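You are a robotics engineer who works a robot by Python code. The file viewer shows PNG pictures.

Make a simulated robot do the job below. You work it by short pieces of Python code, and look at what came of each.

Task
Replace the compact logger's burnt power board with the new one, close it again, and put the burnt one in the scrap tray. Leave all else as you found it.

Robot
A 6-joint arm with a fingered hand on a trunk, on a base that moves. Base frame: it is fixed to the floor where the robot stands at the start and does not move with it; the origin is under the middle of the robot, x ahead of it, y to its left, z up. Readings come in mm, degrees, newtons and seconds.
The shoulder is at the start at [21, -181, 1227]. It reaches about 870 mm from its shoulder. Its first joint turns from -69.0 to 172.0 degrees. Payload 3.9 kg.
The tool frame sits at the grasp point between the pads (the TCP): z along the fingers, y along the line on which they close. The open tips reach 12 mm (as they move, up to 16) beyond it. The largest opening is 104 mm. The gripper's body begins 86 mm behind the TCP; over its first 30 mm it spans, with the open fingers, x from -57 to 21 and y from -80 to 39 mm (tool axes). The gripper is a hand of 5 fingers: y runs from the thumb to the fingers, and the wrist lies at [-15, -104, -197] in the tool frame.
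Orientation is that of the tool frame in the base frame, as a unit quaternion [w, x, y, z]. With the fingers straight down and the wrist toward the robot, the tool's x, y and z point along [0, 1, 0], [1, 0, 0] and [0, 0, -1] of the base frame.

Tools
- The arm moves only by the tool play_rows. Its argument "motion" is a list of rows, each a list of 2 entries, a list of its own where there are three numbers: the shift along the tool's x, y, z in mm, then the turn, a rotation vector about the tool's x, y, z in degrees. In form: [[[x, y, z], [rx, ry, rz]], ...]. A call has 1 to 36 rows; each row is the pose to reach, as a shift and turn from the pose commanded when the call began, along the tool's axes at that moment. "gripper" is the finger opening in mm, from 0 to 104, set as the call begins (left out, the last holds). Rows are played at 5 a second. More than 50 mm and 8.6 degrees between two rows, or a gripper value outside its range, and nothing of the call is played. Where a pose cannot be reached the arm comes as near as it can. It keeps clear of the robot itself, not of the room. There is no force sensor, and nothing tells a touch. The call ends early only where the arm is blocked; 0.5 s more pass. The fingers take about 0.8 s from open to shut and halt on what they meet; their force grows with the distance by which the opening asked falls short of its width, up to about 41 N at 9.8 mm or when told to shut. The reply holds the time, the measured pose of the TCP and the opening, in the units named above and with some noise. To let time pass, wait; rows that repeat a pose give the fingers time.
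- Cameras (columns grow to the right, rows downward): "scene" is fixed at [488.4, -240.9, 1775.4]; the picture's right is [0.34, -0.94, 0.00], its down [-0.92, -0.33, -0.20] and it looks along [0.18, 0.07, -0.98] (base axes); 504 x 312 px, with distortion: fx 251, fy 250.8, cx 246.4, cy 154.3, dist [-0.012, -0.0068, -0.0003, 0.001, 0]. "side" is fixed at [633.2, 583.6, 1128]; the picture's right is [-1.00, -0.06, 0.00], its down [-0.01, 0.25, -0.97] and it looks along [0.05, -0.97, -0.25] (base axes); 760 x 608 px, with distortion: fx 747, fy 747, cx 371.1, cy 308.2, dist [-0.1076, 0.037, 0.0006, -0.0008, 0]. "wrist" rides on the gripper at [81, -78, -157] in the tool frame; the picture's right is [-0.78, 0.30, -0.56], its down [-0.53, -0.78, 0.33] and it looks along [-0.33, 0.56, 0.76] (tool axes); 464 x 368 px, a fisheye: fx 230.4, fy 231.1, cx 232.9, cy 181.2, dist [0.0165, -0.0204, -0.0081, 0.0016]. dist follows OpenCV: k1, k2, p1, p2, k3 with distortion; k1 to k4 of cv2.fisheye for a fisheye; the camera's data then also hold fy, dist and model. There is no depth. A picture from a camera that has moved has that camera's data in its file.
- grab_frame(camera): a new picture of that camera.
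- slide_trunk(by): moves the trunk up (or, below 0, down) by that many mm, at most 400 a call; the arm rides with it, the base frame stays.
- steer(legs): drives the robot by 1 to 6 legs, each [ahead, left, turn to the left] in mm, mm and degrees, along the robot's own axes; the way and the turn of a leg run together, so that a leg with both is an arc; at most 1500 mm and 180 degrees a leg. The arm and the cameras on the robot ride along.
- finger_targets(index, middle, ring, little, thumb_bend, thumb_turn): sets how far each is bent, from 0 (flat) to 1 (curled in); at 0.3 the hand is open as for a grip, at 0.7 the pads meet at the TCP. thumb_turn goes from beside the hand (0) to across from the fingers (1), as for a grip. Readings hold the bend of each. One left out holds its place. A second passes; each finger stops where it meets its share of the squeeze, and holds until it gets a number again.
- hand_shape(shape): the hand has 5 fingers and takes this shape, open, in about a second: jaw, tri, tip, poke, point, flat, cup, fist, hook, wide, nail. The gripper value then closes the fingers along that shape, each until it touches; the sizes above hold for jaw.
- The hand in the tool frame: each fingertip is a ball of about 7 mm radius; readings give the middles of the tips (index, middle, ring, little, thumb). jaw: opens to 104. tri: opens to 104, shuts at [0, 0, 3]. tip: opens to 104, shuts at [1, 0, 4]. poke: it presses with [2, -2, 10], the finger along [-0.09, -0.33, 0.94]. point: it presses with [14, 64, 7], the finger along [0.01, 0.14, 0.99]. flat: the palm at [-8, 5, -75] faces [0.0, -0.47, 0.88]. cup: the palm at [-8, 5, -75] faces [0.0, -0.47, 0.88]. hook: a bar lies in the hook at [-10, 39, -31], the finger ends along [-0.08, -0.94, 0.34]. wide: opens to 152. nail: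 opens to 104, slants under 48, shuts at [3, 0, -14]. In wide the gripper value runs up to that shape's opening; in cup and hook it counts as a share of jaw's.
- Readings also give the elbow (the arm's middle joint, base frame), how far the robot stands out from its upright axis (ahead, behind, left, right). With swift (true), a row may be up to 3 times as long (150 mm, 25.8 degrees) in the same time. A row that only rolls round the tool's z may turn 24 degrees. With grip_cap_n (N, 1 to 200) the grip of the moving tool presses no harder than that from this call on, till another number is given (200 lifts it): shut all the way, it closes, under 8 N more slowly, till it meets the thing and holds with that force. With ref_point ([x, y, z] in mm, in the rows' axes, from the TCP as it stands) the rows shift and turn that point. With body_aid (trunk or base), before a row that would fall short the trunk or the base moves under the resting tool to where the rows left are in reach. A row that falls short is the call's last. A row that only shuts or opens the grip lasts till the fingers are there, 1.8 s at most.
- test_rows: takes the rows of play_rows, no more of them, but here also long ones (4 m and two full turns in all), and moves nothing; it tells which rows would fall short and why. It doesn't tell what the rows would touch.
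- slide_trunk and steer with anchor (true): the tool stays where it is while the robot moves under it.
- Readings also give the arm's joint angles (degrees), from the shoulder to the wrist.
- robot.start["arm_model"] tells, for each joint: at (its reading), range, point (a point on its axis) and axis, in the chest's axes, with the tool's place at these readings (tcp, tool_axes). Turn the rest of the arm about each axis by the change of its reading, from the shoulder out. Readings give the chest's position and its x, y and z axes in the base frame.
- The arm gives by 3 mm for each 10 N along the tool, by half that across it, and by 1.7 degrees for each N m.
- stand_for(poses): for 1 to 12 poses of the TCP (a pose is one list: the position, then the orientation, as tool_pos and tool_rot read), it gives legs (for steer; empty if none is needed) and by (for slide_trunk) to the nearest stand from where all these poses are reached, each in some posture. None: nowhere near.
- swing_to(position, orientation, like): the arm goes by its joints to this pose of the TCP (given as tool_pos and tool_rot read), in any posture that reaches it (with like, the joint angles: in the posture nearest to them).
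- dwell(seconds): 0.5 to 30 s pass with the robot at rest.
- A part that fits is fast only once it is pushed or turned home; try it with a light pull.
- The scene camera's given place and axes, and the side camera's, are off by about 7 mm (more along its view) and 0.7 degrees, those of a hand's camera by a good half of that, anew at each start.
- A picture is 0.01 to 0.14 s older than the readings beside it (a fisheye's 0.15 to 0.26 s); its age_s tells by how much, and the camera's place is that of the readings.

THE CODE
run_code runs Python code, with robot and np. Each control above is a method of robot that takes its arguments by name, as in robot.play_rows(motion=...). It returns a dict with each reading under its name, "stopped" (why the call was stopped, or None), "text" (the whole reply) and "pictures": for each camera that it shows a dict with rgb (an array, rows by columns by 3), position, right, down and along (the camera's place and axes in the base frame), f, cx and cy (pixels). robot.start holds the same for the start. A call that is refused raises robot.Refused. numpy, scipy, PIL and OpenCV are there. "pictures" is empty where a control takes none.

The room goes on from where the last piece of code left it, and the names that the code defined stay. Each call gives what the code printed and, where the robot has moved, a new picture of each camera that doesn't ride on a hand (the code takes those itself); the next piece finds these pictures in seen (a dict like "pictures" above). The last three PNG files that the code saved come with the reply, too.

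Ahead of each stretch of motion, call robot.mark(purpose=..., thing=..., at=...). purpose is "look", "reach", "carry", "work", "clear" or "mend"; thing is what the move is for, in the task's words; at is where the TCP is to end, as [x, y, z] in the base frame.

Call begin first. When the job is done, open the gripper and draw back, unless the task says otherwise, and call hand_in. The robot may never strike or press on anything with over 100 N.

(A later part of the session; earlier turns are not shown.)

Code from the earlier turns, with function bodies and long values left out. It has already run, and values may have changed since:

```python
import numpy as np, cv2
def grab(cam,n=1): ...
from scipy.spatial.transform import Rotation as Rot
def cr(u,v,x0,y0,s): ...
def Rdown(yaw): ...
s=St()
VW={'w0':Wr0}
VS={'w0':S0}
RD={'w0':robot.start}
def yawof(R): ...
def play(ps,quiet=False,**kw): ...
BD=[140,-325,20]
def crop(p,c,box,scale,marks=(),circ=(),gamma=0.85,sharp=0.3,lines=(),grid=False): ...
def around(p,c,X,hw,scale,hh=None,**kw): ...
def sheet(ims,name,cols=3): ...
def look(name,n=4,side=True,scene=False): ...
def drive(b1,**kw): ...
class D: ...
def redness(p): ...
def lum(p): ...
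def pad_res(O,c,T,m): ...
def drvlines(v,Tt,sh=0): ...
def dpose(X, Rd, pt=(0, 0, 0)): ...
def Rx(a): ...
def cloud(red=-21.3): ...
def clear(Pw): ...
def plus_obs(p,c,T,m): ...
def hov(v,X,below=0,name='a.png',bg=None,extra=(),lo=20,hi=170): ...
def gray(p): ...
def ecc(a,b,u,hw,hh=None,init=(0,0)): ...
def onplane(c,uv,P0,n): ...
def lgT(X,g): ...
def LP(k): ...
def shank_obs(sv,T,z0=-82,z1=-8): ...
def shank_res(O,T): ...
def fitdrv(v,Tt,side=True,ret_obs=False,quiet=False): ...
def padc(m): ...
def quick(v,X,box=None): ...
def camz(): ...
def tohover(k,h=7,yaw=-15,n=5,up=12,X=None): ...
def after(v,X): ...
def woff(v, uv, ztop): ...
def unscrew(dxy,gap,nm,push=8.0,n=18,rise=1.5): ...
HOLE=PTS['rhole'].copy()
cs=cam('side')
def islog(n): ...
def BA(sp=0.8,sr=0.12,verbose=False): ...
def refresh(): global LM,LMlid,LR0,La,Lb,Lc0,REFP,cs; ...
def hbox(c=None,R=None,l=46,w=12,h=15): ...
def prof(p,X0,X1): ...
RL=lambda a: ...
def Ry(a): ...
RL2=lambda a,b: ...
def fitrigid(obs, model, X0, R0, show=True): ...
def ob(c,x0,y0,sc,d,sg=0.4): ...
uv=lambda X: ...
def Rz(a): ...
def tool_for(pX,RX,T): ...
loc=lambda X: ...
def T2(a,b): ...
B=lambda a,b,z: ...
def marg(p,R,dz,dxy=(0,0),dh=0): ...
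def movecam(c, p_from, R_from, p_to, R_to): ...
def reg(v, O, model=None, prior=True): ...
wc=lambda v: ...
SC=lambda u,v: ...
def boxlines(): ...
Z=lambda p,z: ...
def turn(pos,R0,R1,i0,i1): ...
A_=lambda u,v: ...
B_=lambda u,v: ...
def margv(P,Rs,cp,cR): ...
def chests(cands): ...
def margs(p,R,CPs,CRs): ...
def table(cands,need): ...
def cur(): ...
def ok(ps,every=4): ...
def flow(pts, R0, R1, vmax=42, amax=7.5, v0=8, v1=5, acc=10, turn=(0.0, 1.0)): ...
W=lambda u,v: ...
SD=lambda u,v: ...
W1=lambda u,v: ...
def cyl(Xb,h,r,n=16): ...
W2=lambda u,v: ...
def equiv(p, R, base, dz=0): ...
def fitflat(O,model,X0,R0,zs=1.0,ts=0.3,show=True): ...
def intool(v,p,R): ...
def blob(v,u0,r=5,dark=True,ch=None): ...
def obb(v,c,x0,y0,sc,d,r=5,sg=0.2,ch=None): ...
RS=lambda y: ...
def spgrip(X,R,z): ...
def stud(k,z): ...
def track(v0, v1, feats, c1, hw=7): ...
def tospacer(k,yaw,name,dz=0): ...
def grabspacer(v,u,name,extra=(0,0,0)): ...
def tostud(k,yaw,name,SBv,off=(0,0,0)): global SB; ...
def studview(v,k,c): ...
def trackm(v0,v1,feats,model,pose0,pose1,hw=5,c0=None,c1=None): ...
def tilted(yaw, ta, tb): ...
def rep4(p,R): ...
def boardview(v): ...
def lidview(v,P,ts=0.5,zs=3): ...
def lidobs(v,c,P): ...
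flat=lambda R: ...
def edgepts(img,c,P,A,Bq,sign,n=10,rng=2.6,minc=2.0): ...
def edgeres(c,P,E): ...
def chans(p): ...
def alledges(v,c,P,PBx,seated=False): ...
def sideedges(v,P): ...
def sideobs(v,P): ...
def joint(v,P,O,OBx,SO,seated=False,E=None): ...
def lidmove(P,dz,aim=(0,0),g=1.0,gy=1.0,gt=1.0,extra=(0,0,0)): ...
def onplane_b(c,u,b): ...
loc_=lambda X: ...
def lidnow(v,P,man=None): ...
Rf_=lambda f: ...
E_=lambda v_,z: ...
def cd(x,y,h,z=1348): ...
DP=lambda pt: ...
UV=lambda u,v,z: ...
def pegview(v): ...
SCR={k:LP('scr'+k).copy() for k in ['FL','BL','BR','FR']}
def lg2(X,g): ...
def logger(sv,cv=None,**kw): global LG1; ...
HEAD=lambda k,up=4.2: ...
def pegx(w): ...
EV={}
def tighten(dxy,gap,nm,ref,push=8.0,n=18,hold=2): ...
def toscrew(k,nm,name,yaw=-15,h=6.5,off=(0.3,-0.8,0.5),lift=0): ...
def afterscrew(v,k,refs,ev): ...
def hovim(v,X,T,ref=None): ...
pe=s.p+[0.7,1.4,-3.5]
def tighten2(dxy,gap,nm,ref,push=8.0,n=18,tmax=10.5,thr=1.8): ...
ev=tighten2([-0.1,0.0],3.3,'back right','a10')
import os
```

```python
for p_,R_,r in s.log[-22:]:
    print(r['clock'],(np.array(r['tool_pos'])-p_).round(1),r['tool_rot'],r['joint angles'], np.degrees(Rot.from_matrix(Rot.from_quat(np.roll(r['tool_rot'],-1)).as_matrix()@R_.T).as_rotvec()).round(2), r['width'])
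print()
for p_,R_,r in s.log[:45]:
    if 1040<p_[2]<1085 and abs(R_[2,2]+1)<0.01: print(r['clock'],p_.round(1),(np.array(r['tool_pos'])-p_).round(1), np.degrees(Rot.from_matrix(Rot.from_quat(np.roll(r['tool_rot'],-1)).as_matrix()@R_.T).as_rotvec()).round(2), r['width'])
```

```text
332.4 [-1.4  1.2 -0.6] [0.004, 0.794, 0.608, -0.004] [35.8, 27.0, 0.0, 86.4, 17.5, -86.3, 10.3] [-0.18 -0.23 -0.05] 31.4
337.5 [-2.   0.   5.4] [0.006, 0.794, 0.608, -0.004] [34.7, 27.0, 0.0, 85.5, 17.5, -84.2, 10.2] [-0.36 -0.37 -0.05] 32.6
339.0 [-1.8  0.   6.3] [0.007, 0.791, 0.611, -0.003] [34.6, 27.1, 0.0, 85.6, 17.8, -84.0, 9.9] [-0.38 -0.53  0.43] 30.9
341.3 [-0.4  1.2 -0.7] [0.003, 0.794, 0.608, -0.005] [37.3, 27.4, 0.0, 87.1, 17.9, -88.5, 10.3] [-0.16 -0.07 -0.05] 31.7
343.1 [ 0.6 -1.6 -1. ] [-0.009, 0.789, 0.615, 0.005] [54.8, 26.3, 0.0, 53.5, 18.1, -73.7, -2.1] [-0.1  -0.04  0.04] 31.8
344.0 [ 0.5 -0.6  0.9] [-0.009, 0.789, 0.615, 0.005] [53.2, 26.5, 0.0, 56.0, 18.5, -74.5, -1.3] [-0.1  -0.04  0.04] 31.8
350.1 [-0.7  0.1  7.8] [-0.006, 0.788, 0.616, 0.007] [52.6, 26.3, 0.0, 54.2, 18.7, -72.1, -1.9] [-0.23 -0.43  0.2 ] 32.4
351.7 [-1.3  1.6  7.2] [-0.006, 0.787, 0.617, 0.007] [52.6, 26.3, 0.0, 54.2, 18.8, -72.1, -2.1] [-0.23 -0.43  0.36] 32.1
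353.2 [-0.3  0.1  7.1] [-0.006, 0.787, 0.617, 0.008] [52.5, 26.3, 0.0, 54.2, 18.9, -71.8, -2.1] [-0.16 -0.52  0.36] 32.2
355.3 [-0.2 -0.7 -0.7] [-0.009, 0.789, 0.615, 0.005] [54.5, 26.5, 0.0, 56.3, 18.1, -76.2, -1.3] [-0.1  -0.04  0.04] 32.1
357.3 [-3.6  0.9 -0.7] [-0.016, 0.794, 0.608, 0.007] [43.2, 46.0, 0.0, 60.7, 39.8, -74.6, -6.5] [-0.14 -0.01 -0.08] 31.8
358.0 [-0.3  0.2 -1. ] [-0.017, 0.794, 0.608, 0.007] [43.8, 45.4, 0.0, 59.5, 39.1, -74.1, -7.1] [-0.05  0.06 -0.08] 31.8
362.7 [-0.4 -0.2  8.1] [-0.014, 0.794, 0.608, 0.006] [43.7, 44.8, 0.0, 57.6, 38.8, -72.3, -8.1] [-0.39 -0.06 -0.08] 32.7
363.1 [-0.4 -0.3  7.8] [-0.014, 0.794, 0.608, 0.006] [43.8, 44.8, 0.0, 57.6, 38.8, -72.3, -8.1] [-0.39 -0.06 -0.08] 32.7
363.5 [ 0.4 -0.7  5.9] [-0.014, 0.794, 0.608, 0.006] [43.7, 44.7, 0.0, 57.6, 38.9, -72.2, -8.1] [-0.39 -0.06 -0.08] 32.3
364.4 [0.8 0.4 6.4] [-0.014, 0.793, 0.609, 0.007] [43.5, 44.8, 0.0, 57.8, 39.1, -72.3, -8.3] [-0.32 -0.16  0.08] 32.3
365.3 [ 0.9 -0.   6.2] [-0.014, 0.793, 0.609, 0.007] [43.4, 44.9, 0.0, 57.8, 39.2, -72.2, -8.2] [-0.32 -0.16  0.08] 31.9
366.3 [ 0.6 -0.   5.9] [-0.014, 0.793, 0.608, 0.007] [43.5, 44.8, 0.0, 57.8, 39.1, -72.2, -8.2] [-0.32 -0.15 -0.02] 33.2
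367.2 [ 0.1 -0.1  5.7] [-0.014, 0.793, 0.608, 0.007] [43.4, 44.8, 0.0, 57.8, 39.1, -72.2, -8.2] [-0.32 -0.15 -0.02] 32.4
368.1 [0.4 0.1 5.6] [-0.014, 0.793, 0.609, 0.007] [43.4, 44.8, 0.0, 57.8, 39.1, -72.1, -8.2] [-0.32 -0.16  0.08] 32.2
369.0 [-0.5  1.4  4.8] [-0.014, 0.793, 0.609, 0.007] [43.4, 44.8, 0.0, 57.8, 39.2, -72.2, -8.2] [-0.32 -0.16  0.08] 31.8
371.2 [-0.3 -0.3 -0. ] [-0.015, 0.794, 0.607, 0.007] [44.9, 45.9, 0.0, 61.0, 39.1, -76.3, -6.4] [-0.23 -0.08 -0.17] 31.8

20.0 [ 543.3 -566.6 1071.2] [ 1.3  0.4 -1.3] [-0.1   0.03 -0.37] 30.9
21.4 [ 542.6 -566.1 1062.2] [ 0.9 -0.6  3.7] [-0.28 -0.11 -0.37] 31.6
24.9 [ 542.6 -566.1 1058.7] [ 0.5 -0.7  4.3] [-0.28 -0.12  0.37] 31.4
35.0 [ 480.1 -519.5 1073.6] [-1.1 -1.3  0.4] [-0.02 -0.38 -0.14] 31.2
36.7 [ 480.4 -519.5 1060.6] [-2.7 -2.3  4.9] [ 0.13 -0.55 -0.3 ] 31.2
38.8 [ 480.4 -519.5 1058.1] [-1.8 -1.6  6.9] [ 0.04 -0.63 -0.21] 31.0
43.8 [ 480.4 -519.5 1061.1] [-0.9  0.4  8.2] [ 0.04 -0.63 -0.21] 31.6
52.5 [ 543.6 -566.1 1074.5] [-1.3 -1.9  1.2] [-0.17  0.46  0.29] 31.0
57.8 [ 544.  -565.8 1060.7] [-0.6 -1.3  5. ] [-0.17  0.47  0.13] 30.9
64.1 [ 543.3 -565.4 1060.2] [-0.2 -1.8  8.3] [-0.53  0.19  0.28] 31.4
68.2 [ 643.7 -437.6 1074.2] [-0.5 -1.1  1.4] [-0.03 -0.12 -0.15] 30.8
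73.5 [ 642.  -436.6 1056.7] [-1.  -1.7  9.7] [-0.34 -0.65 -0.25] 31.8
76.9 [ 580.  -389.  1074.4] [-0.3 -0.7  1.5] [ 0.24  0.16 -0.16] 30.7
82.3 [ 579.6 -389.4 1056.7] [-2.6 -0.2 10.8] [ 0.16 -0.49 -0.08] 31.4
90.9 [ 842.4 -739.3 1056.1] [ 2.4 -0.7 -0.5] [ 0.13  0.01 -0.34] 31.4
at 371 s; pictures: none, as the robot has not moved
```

```python
toscrew('FR','front right','a12',yaw=1.0,lift=0,off=(0.5,0.0,0.5))
print(D.box)
```

```text
[([-82.0, 36.0], 914), ([-81.0, 16.0], 915), ([-81.0, -5.0], 913), ([-80.0, -22.0], 910), ([-80.0, -31.0], 904), ([-80.0, -32.0], 898)]
min margin 38 end q [ 14.  60.  87.  57. -66.   9.] max dq 8.0 every row is in reach
t 373.3 stop None pos [ 478.4 -515.5 1073.6] err [-1.95  0.99 -0.52] rerr [-0.01  0.37 -0.03] yaw -11.1 w 31.8 q [14.8, 62.5, 0.0, 89.5, 58.4, -69.0, 11.5]
a12 tool [ 477.74 -514.75 1073.73] minus cmd [-2.61  1.74 -0.39] [ 0.2   0.37 -0.01]
a12 tip [-10.67   0.62 176.82] rot [ -0.94  -3.63 -14.56] shift [ 2.19 -0.38 -0.31] rms 0.11 0.09 0.12 39 plus [-0.14  0.15] tip px [169.4  246.25]
a12 tip [-10.67   0.62 176.82] rot [ -0.94  -3.63 -14.56] shift [ 2.19 -0.38 -0.31] rms 0.11 0.09 0.12 39 plus [-0.14  0.15] tip px [169.4  246.25]
tip (side-corrected) [ 475.9  -515.27  896.33] minus target [-0.56 -0.86  5.38]
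crop 152 231 22
crop 504 244 16
crop 504 244 16
(np.int64(152), np.int64(231), 22)
at 373 s; pictures: scene, side, a.png
```

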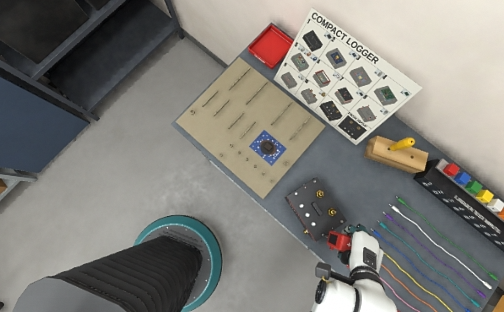

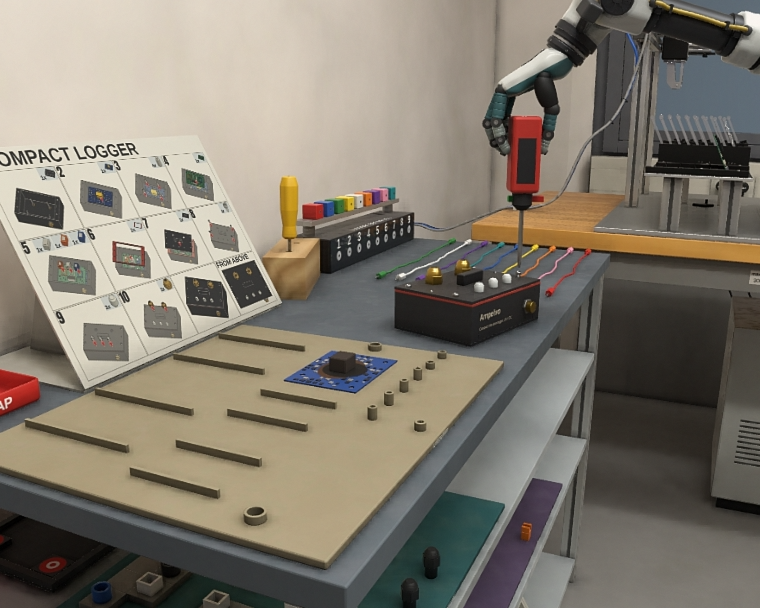

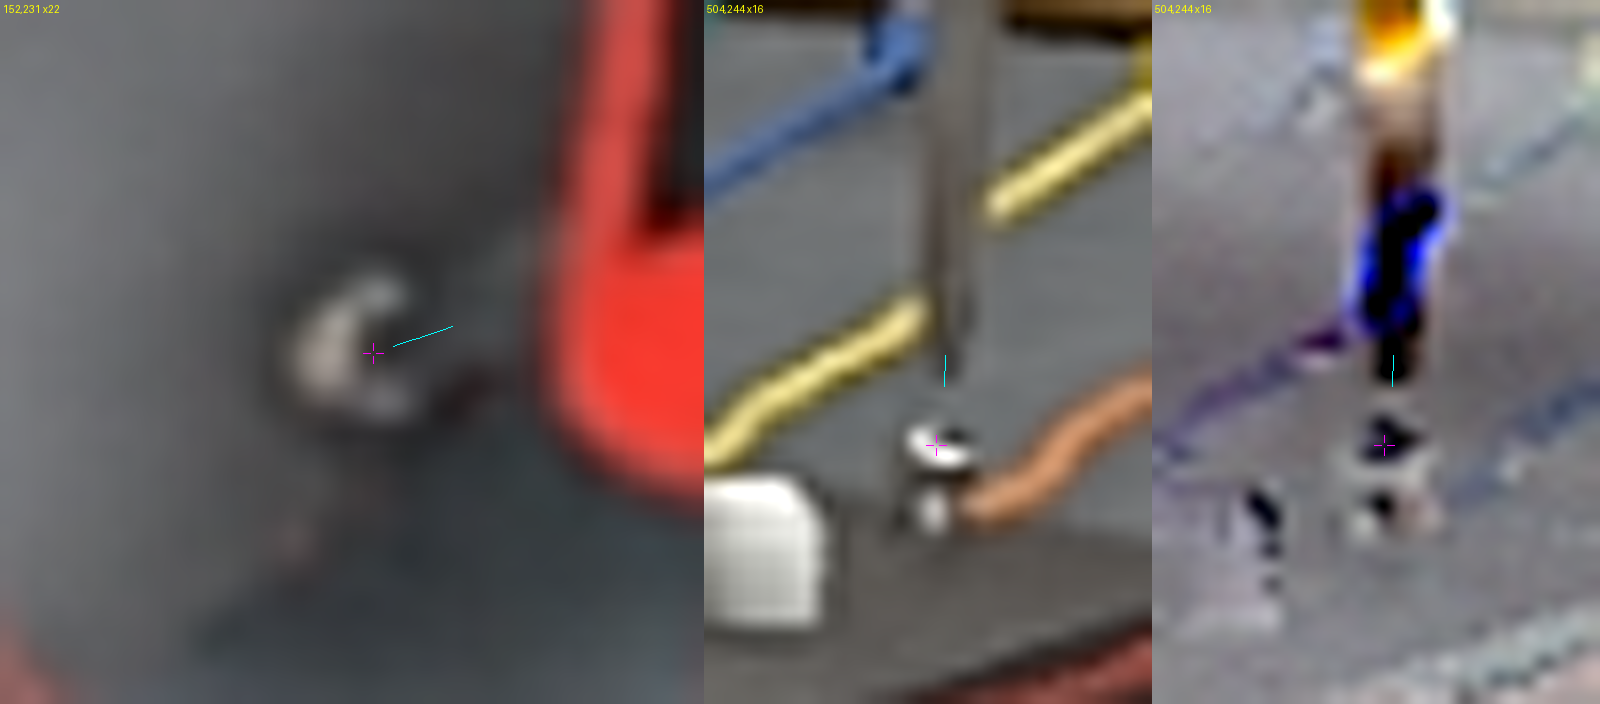

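```python
pe=s.p+[-0.6,1.0,-2.3]
robot.mark(purpose='carry',thing='power screwdriver to lid screw, front right',at=pe.round(1).tolist())
play([(s.p+(pe-s.p)*0.6,s.R),(pe,s.R),(pe,s.R)])
look('a13',12,True); hov('a13',HEAD('FR'),bg=VS['z1'],lo=25,hi=130); print(D.box, pegx(VW['a13']), RD['a13']['fingertips'])
```

```text
t 374.3 stop None pos [ 479.1 -515.7 1069.8] err [-0.65 -0.21 -2.02] rerr [-0.16 -0.34 -0.05] yaw -11.1 w 31.8 q [13.4, 63.0, 0.0, 90.1, 58.5, -67.4, 12.1]
a13 tool [ 479.   -515.   1071.45] minus cmd [-0.75  0.49 -0.37] [-0.19 -0.15  0.04]
a13 tip [-11.3   -0.21 176.29] rot [ -0.67  -3.87 -13.41] shift [ 1.12  0.02 -0.54] rms 0.11 0.09 0.16 43 plus [-0.12  0.19] tip px [169.66 246.9 ]
a13 tip [-11.3   -0.21 176.29] rot [ -0.67  -3.87 -13.41] shift [ 1.12  0.02 -0.54] rms 0.11 0.09 0.16 43 plus [-0.12  0.19] tip px [169.66 246.9 ]
tip (side-corrected) [ 476.79 -516.81  894.29] minus target [ 0.32 -2.4   3.34]
crop 153 231 22
crop 504 244 16
crop 504 244 16
(np.int64(153), np.int64(231), 22) 190.06315789473683 [[5.7, 22.0, 3.9], [-9.2, 25.3, 5.5], [-27.0, 17.6, 0.0], [-43.4, 19.0, -12.5], [-6.1, -27.0, 3.4]]
at 374 s; pictures: scene, side, a.png
```

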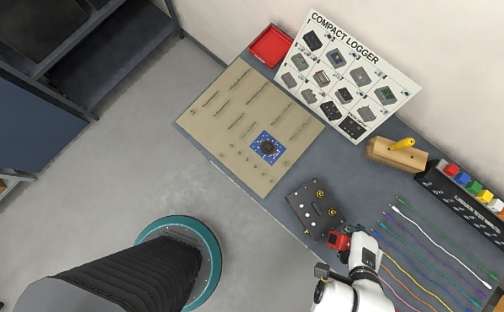

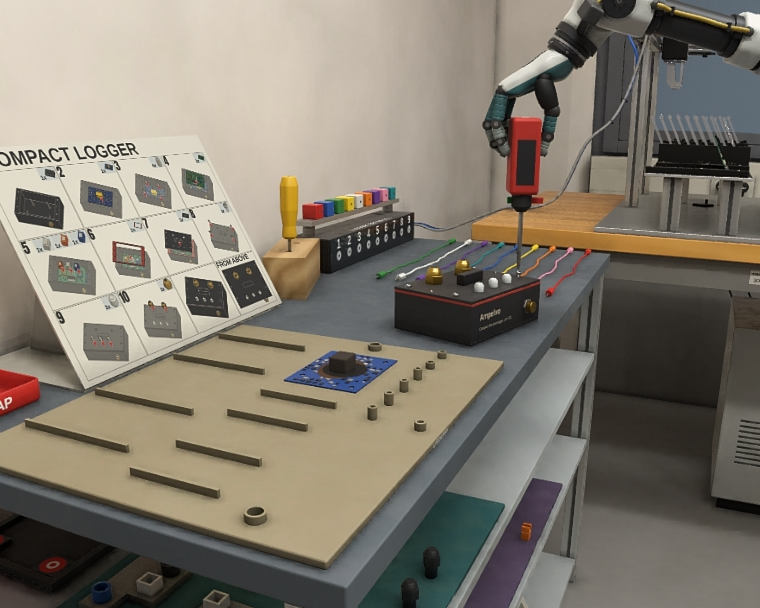

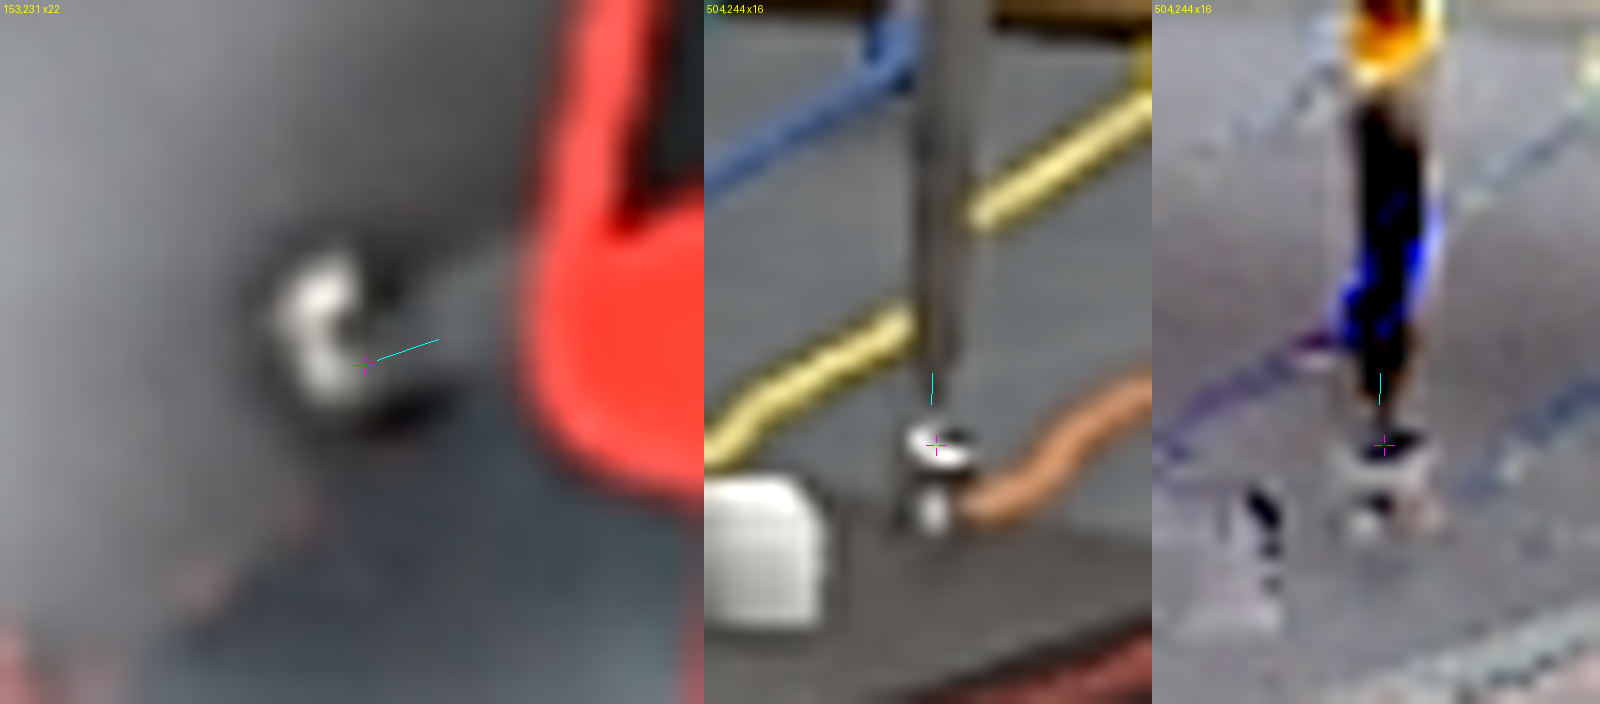

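```python
print(woff('a13',cr(352,338,*D.box),890.0))
def tighten3(dxy,gap,nm,ref,push=8.6,tmax=13,thr=1.6,extra=1):
    p0=s.p+np.r_[dxy,0]; d=gap+3.0; R=s.R.copy(); x0=pegx(VW[ref]); t0=s.last['clock']
    zs=[-gap+2.5,-gap-0.5,-d-2,-d-5.5,-d-push]+[-d-push-0.25*i for i in range(1,7)]
    robot.mark(purpose='work',thing='lid screw, '+nm,at=(p0+[0,0,-d-4.2]).round(0).tolist())
    r=play([(p0+[0,0,z],R) for z in zs]); ev=[]; z=zs[-1]; seen_=0
    for k in range(20):
        w=robot.grab_frame(camera='wrist')['pictures']['wrist']; sd=grab('side',3); tw=pegx(w)-x0; ev.append((r['clock'],w,sd,r['fingertips'],tw)); print('   twist px',round(tw,1),r['fingertips'][1],r['fingertips'][4])
        if tw>thr or seen_: seen_+=1
        if seen_>extra or tw>5 or r['clock']-t0>tmax: break
        z1=max(z-0.9,-d-push-4.6); r=play([(p0+[0,0,(z+z1)/2],R),(p0+[0,0,z1],R)]); z=z1
    z1=r['tool_pos'][2]; d2=d+4.2
    robot.mark(purpose='clear',thing='lid screw, '+nm,at=(p0+[0,0,27-d2]).round(0).tolist())
    r=play([(p0+[0,0,z],R) for z in (-d2-1,-d2+3.5,-d2+7,-d2+11,-d2+16,-d2+22,-d2+27,-d2+27)])
    print('pressed z',z1,'minus expected seat',z1-(r['tool_pos'][2]-27)); EV[nm]=ev
    return ev
ev=tighten3([0.0,1.3],3.3,'front right','a13')
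look('a14',6,True); D.T,sh=fitdrv('a14',D.T); logger(VS['a14']); print(RD['a14']['fingertips'])
sheet([around(x,cs,HEAD('FR')+[0,0,2],9,14,hh=12,gamma=0.7) for x in [VS['h1'],VS['a13']]+[e[2] for e in ev]+[VS['a14']]],'a.png',7)
sheet([crop(dict(f32=e[1]['rgb'].astype(np.float32)),None,(150,170,280,275),3,gamma=0.8) for e in ev]+[crop(VW['a14'],None,(150,170,280,275),3,gamma=0.8)],'c.png',4)
```

```text
[1.75 1.06]
t 376.5 stop None pos [ 478.  -513.5 1062.8] err [-1.75  0.69  7.38] rerr [-0.48 -0.32  0.2 ] yaw -10.9 w 31.9 q [13.5, 61.7, 0.0, 89.3, 57.4, -66.9, 11.2]
   twist px 0.5 [-10.7, 26.5, 3.8] [-5.7, -27.0, 2.1]
t 377.7 stop None pos [ 477.9 -513.7 1061.7] err [-1.85  0.49  7.18] rerr [-0.39 -0.25  0.2 ] yaw -10.9 w 31.9 q [13.5, 61.7, 0.0, 89.2, 57.4, -66.9, 11.1]
   twist px 0.2 [-10.7, 26.5, 3.8] [-5.6, -26.6, 3.2]
t 379.2 stop None pos [ 477.8 -513.8 1060.8] err [-1.95  0.39  7.18] rerr [-0.23 -0.26  0.11] yaw -10.9 w 32.7 q [13.3, 61.5, 0.0, 89.3, 57.2, -66.9, 11.2]
   twist px -0.0 [-10.7, 26.5, 3.8] [-6.1, -27.4, 2.6]
t 380.7 stop None pos [ 479.  -513.2 1059.2] err [-0.75  0.99  6.48] rerr [-0.39 -0.25  0.36] yaw -10.7 w 32.1 q [13.4, 61.4, 0.0, 89.2, 57.3, -67.0, 10.7]
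   twist px 3.8 [-10.7, 26.5, 3.8] [-6.5, -28.3, 2.1]
t 381.6 stop None pos [ 478.8 -512.9 1059.2] err [-0.95  1.29  6.88] rerr [-0.14 -0.2   0.69] yaw -10.4 w 31.4 q [13.2, 61.7, 0.0, 89.2, 57.7, -66.6, 10.7]
   twist px 0.5 [-10.4, 26.8, 4.9] [-8.7, -27.1, 2.4]
t 383.5 stop None pos [ 479.5 -514.3 1089.7] err [-0.25 -0.11  1.38] rerr [ 0.03 -0.04  0.05] yaw -11.0 w 31.5 q [15.0, 64.2, 0.0, 90.9, 59.5, -69.6, 12.6]
pressed z 1059.2 minus expected seat -3.5
a14 tool [ 478.8  -514.97 1088.7 ] minus cmd [-0.95 -0.78  0.38] [-0.14  0.02  0.04]
a14 tip [-12.3    0.79 175.93] rot [ -1.04  -4.62 -11.02] shift [ 0.54 -0.32  0.14] rms 0.12 0.10 0.15 42 plus [-0.07  0.17] tip px [170.57 246.59]
logger moved [ 0.    0.32 -0.09] sd [0.07 0.27 0.08] n 11
[[7.5, 21.5, 3.3], [-11.1, 26.0, 4.4], [-27.0, 17.6, 0.0], [-43.4, 19.0, -12.5], [-4.8, -27.7, 2.5]]
crop 509 258 14
crop 509 258 14
crop 509 258 14
crop 509 258 14
crop 509 258 14
crop 509 258 14
crop 509 258 14
crop 509 258 14
at 384 s; pictures: scene, side, a.png, c.png
```

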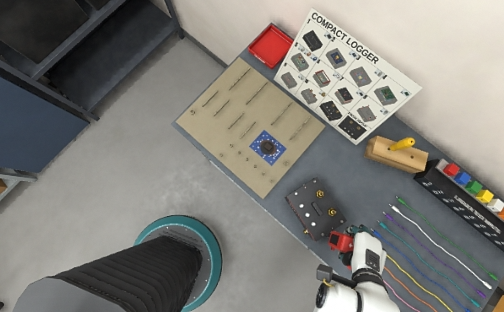

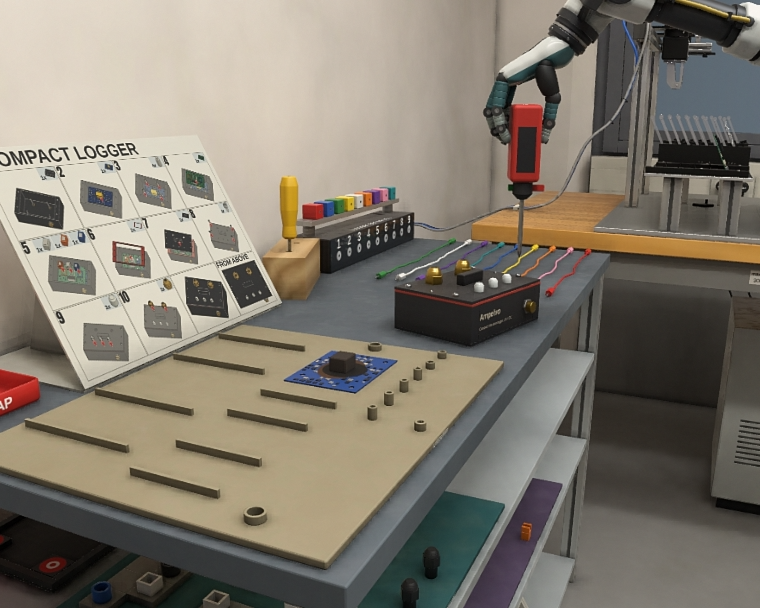

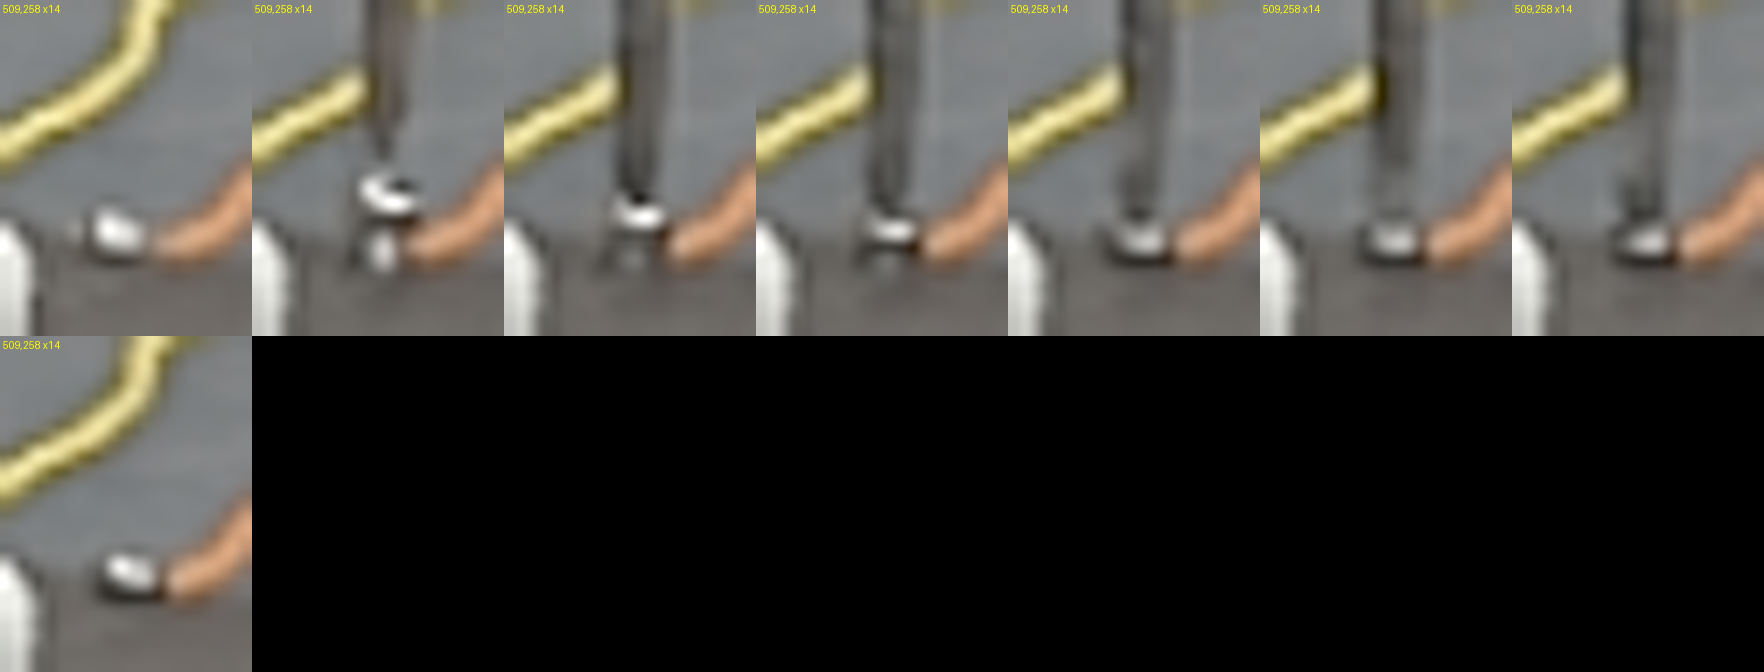

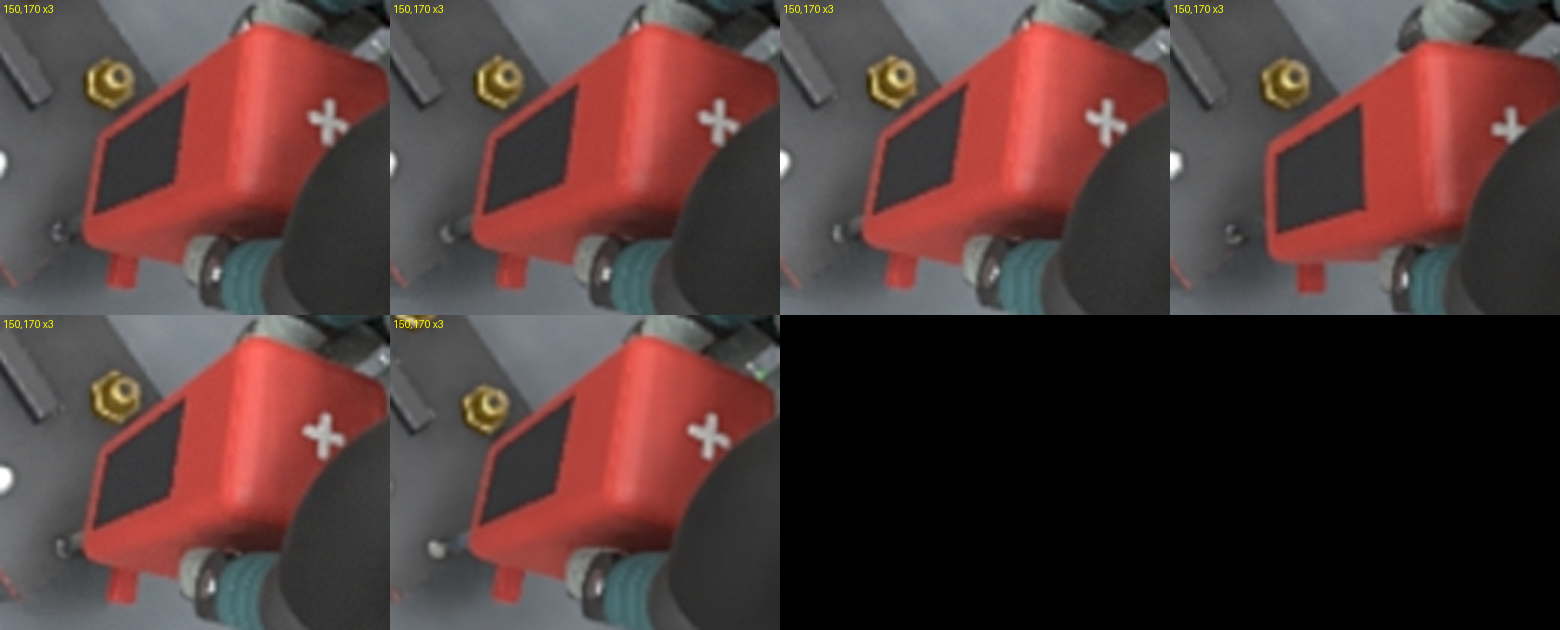

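```python
p0=s.p.copy(); R0=s.R.copy(); pe,R1=dpose(SCR['BR']+[0.5,0.5,5.5],Rdown(-4.0)); zt=p0[2]
ps=flow([p0,Z(p0*0.75+pe*0.25,zt+2),Z(pe*0.9+p0*0.1,zt+2),pe+[0,0,12],pe],R0,R1,vmax=36,v0=10,v1=4)
print([(loc(p+R@D.T[0])[:2].round().tolist(),round((p+R@D.T[0])[2])) for p,R in ps])
if ok(ps+[(pe-[0,0,20],R1)]):
    robot.mark(purpose='carry',thing='power screwdriver to lid screw, back right',at=pe.round(1).tolist())
    play(ps+[ps[-1]]*2); look('a15',12,True); hov('a15',SCR['BR'],bg=VS['a14'],lo=25,hi=130); print(D.box,RD['a15']['fingertips'])
```

```text
[([-82.0, -18.0], 913), ([-81.0, 1.0], 913), ([-80.0, 23.0], 911), ([-80.0, 39.0], 906), ([-80.0, 47.0], 898), ([-79.0, 48.0], 892)]
min margin 36 end q [ 46.  44.  51.  41. -71. -11.] max dq 9.0 every row is in reach
t 385.2 stop None pos [ 541.7 -568.5 1069. ] err [-2.16 -2.56  0.41] rerr [0.07 0.08 0.3 ] yaw -14.7 w 31.5 q [45.9, 45.6, 0.0, 55.5, 41.7, -74.1, -9.2]
a15 tool [ 541.9  -567.21 1067.3 ] minus cmd [-1.96 -1.27 -1.29] [0.13 0.1  0.33]
a15 tip [-14.71   0.61 176.41] rot [ -0.71  -4.92 -13.66] shift [1.66 0.14 1.16] rms 0.11 0.11 0.26 41 plus [0.   0.39] tip px [171.81 247.45]
a15 tip [-14.71   0.61 176.42] rot [ -0.71  -4.92 -13.66] shift [1.66 0.14 1.16] rms 0.11 0.11 0.26 41 plus [0.   0.39] tip px [171.81 247.45]
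tip (side-corrected) [ 539.24 -566.49  891.49] minus target [-0.89 -2.47  4.71]
crop 155 232 22
crop 459 240 16
crop 459 240 16
(np.int64(155), np.int64(232), 22) [[5.5, 22.5, 3.4], [-11.1, 26.0, 4.4], [-27.0, 17.6, 0.0], [-43.4, 19.0, -12.5], [-6.6, -27.9, 3.2]]
at 385 s; pictures: scene, side, a.png
```

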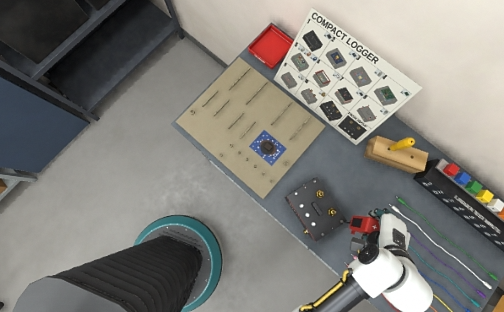

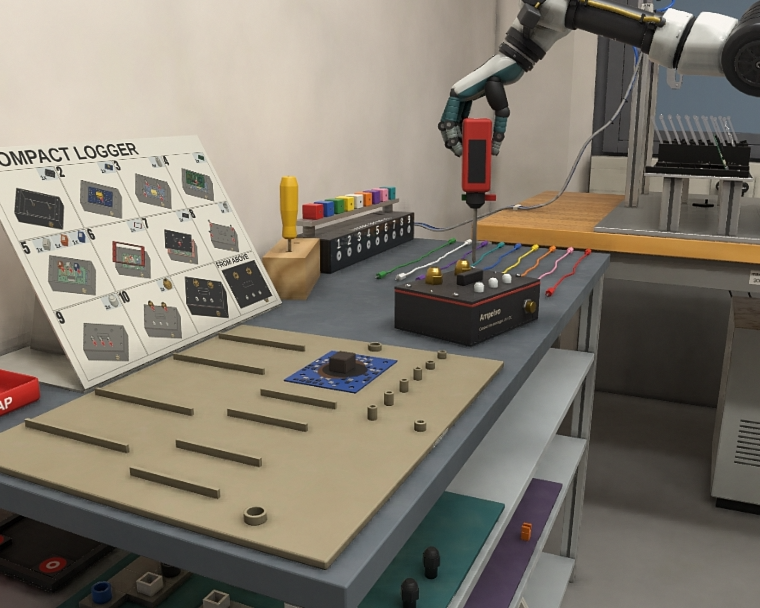

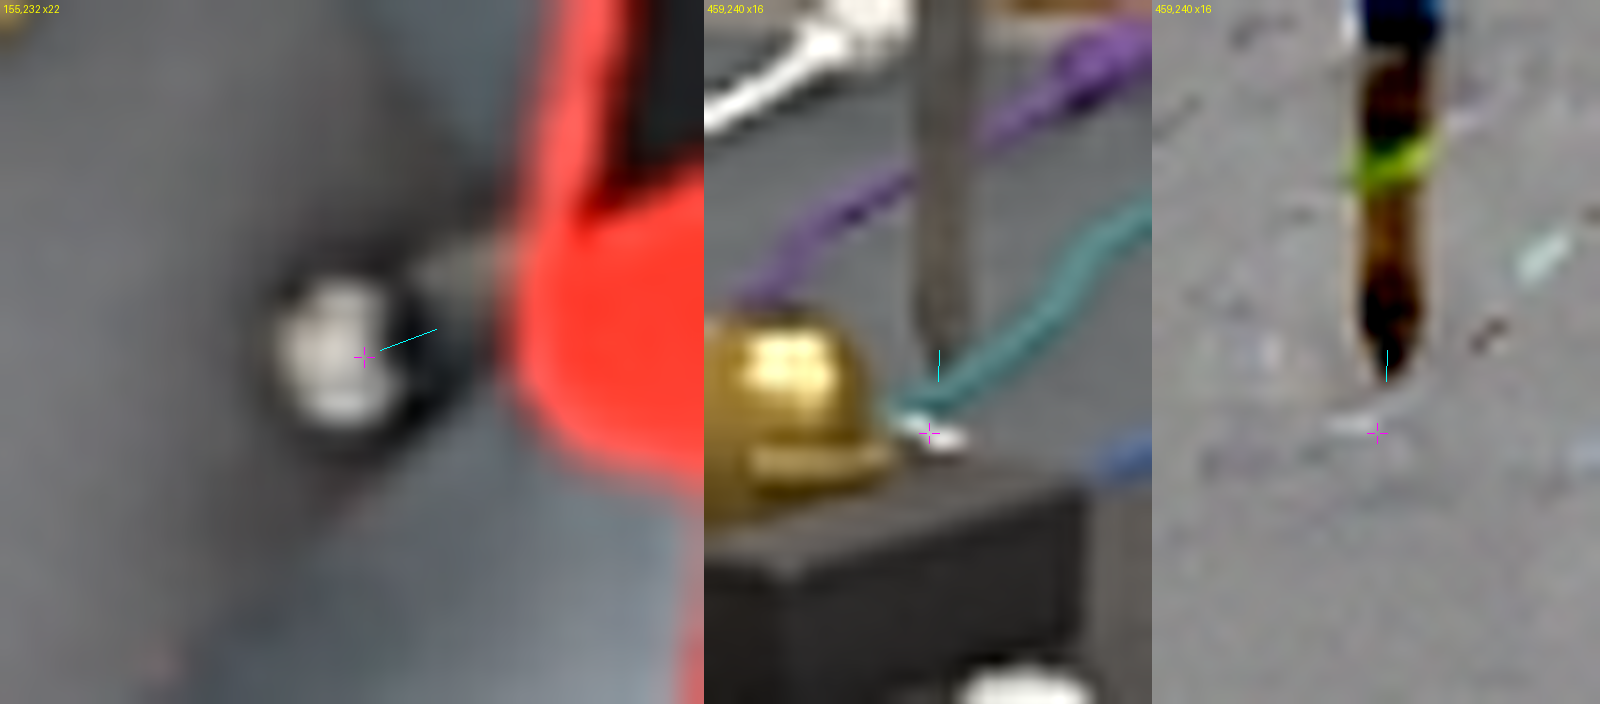

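```python
print(woff('a15',cr(348,352,*D.box),885.8), woff('a15',cr(352,362,*D.box),885.8))
gap=4.7; d=gap+3.0; p0=s.p+[-0.3,0.3,0]; R=s.R.copy(); x0=pegx(VW['a15'])
robot.mark(purpose='work',thing='lid screw, back right',at=(p0+[0,0,-d]).round(0).tolist())
r=play([(p0+[0,0,z],R) for z in [-gap+2.5,-gap-0.5,-d-2,-d-5.5,-d-8.5,-d-9.2]]); ev=[]
for k in range(5):
    w=robot.grab_frame(camera='wrist')['pictures']['wrist']; tw=pegx(w)-x0; ev.append(w); print('   twist px',round(tw,1),r['fingertips'][1],r['fingertips'][4])
    if (tw>2.2 and k>0) or k==4 or (k>0 and max(pegx(e) for e in ev)-x0>2.2): break
    r=play([(p0+[0,0,-d-9.2-0.15*(k+1)],R)])
z1=r['tool_pos'][2]
robot.mark(purpose='clear',thing='lid screw, back right',at=(p0+[0,0,27-d]).round(0).tolist())
r=play([(p0+[0,0,z],R) for z in (-d-1,-d+3.5,-d+7,-d+12,-d+19,-d+26,-d+31,-d+31)])
look('a16',6,True); D.T,sh=fitdrv('a16',D.T); logger(VS['a16']); print(RD['a16']['fingertips'])
sheet([crop(dict(f32=e['rgb'].astype(np.float32)),None,(150,170,280,275),3,gamma=0.8) for e in ev]+[crop(VW['a16'],None,(150,170,280,275),3,gamma=0.8)],'c.png',3)
sheet([around(VS[v],cs,SCR[k]+[0,0,2],9,14,hh=10,gamma=0.7) for v in ['h1','a16'] for k in SCR],'a.png',4)
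```

```text
[0.26 0.97] [-0.37  0.58]
t 386.9 stop None pos [ 542.7 -566.5 1058.9] err [-0.86 -0.86  7.21] rerr [-0.29 -0.2   0.38] yaw -14.6 w 31.9 q [45.3, 45.3, 0.0, 54.5, 41.9, -72.3, -10.0]
   twist px 2.2 [-10.3, 26.6, 4.5] [-8.1, -27.5, 3.3]
t 387.9 stop None pos [ 543.  -566.6 1058.4] err [-0.56 -0.96  6.86] rerr [-0.29 -0.21  0.45] yaw -14.5 w 31.8 q [45.6, 45.2, 0.0, 54.0, 41.8, -72.2, -10.3]
   twist px -0.3 [-10.3, 26.6, 4.5] [-4.9, -27.2, 2.9]
t 390.8 stop None pos [ 542.9 -564.4 1091.3] err [-0.66  1.24 -0.59] rerr [-0.02  0.02  0.14] yaw -14.8 w 31.8 q [47.0, 46.2, 0.0, 58.0, 41.1, -76.9, -7.5]
a16 tool [ 543.25 -564.73 1091.59] minus cmd [-0.31  0.91 -0.3 ] [-0.16 -0.07 -0.08]
a16 tip [-17.7    2.13 174.79] rot [ -1.08  -6.05 -13.67] shift [ 0.96 -0.44  0.52] rms 0.09 0.10 0.14 42 plus [-0.01  0.08] tip px [174.27 247.36]
logger moved [-1.06  0.62 -0.77] sd [0.1  0.25 0.07] n 11
[[6.0, 22.0, 4.1], [-11.6, 26.5, 3.6], [-27.0, 17.6, 0.0], [-43.4, 19.0, -12.5], [-6.0, -27.7, 2.9]]
crop 446 282 14
crop 399 273 14
crop 464 255 14
crop 509 263 14
crop 446 282 14
crop 399 273 14
crop 464 255 14
crop 509 263 14
at 391 s; pictures: scene, side, c.png, a.png
```

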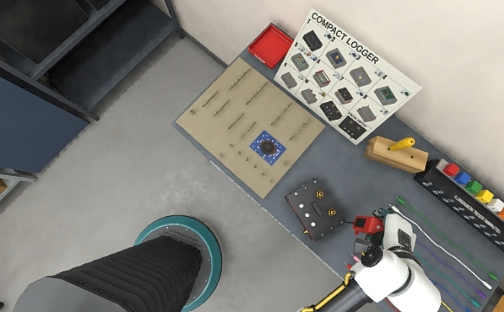

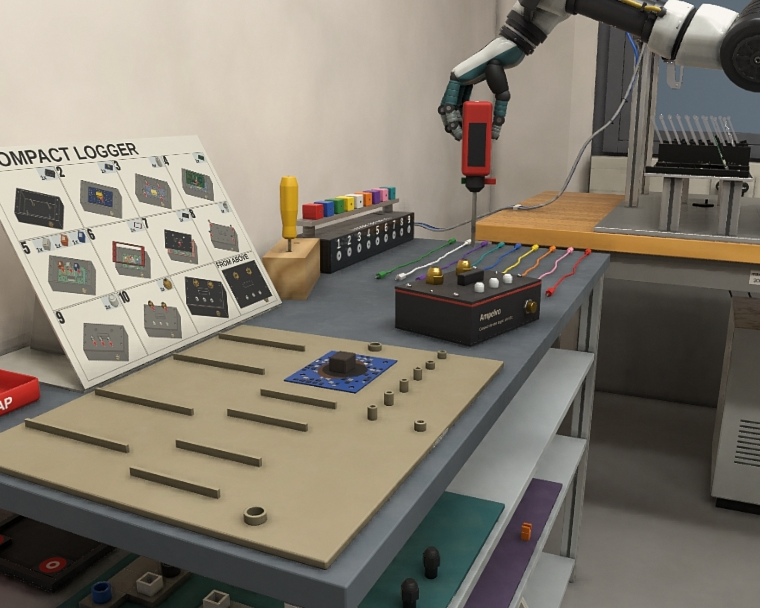

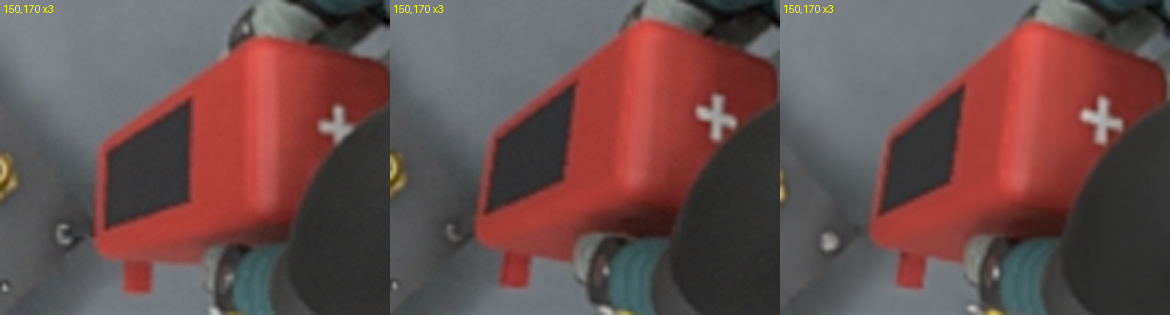

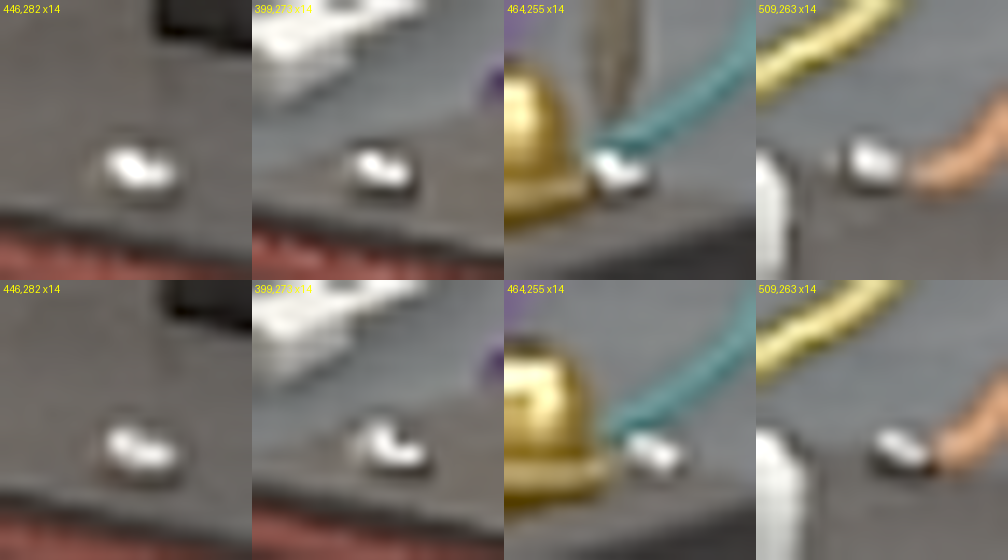

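```python
print(HOLE,BD,s.last['text'])
ph,Rh=dpose(HOLE+[0,0,28],Rdown(-1))
print(ph,yawof(Rh)); pe,Re=equiv(ph,Rh,BD,0); print(pe,yawof(Re), s.p, yawof(s.R))
```

```text
[ 842.78 -738.7   890.39] [140, -325, 20] clock: 390.8
tool_pos: [542.9, -564.4, 1091.3]
tool_rot: [-0.034, 0.792, 0.609, 0.023]
width: 31.8
shape: jaw
bend: [0.58, 0.55, 0.62, 0.63, 0.58, 1.0]
fingertips: [[6.0, 22.0, 4.1], [-11.6, 26.5, 3.6], [-27.0, 17.6, 0.0], [-43.4, 19.0, -12.5], [-6.0, -27.7, 2.9]]
joint angles: [47.0, 46.2, 0.0, 58.0, 41.1, -76.9, -7.5]
elbow: [201.5, -367.1, 1214.5]
joints allow a turn about the tool's z of: [80.0, -20.0]
trunk travel left (down, up): [-452.0, 6.0]
robot x, y, heading: [6.1, 53.7, -0.6]
stands out: [600.0, 309.0, 284.0, 686.0]
chest position: [-22.1, 47.4, 1349.0]
chest axes: [[1.0, -0.0062, -0.0018], [0.0062, 1.0, 0.0047], [0.0018, -0.0047, 1.0]]
[ 845.94 -739.79 1094.06] -14.594559378762876
[ 520.97 -582.95 1094.06] -35.19455937876288 [ 543.56 -565.64 1091.89] -14.964871658523847
at 391 s; pictures: none, as the robot has not moved
```

```python
ph,Rh=dpose(HOLE+[-2,0,30],Rdown(-1)); pe,Re=equiv(ph,Rh,BD,0)
ps=flow([s.p,s.p*0.6+pe*0.4+[0,0,2],pe],s.R,Re,vmax=20,amax=6,v0=6,v1=4)
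print(len(ps))
if ok(ps+[(pe-[0,0,95],Re)]):
    robot.mark(purpose='carry',thing='power screwdriver to its holder',at=ph.round(1).tolist())
    play(ps); r=drive(BD)
    look('a17',10,True); hov('a17',HOLE,bg=VS['a16']); print(D.box,RD['a17']['fingertips'])
```

```text
4
min margin 39 end q [ 34.  45.  58.  34. -64.  15.] max dq 12.0 every row is in reach
t 392.1 stop None pos [ 517.7 -582.2 1095.9] err [-1.39  0.04 -0.16] rerr [-0.16  0.21  0.01] yaw -35.2 w 31.8 q [37.8, 49.6, 0.0, 68.8, 34.7, -77.3, 18.8]
leg [68.5, -398.0, 20.6]
t 395.8 stop None pos [ 837.4 -735.6 1098.5] err [-2.39  3.04  2.44] rerr [-0.07 -0.18 -0.26] yaw -15.1 w 32.0 q [37.5, 49.7, 0.0, 69.0, 35.2, -77.1, 18.9]
[137.3, -321.4, 19.8] [113.8, -334.1, 1349.6] None
a17 tool [ 837.45 -736.72 1096.93] minus cmd [-2.35  1.93  0.87] [ 0.06 -0.24 -0.12]
a17 tip [-16.62  -0.6  175.89] rot [ -0.25  -5.54 -14.11] shift [ 2.69 -0.02  1.21] rms 0.23 0.11 0.89 2 plus [0.09 0.01] tip px [172.71 248.72]
a17 tip [-16.62  -0.6  175.89] rot [ -0.25  -5.54 -14.11] shift [ 2.69 -0.02  1.21] rms 0.23 0.11 0.89 2 plus [0.09 0.01] tip px [172.71 248.72]
tip (side-corrected) [ 835.34 -733.58  921.55] minus target [-7.43  5.12 31.16]
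crop 152 235 22
crop 282 216 16
crop 282 216 16
(np.int64(152), np.int64(235), 22) [[7.4, 21.8, 4.0], [-10.1, 27.1, 3.9], [-27.0, 17.6, 0.0], [-43.4, 19.0, -12.5], [-6.0, -27.7, 2.9]]
at 396 s; pictures: scene, side, a.png
```

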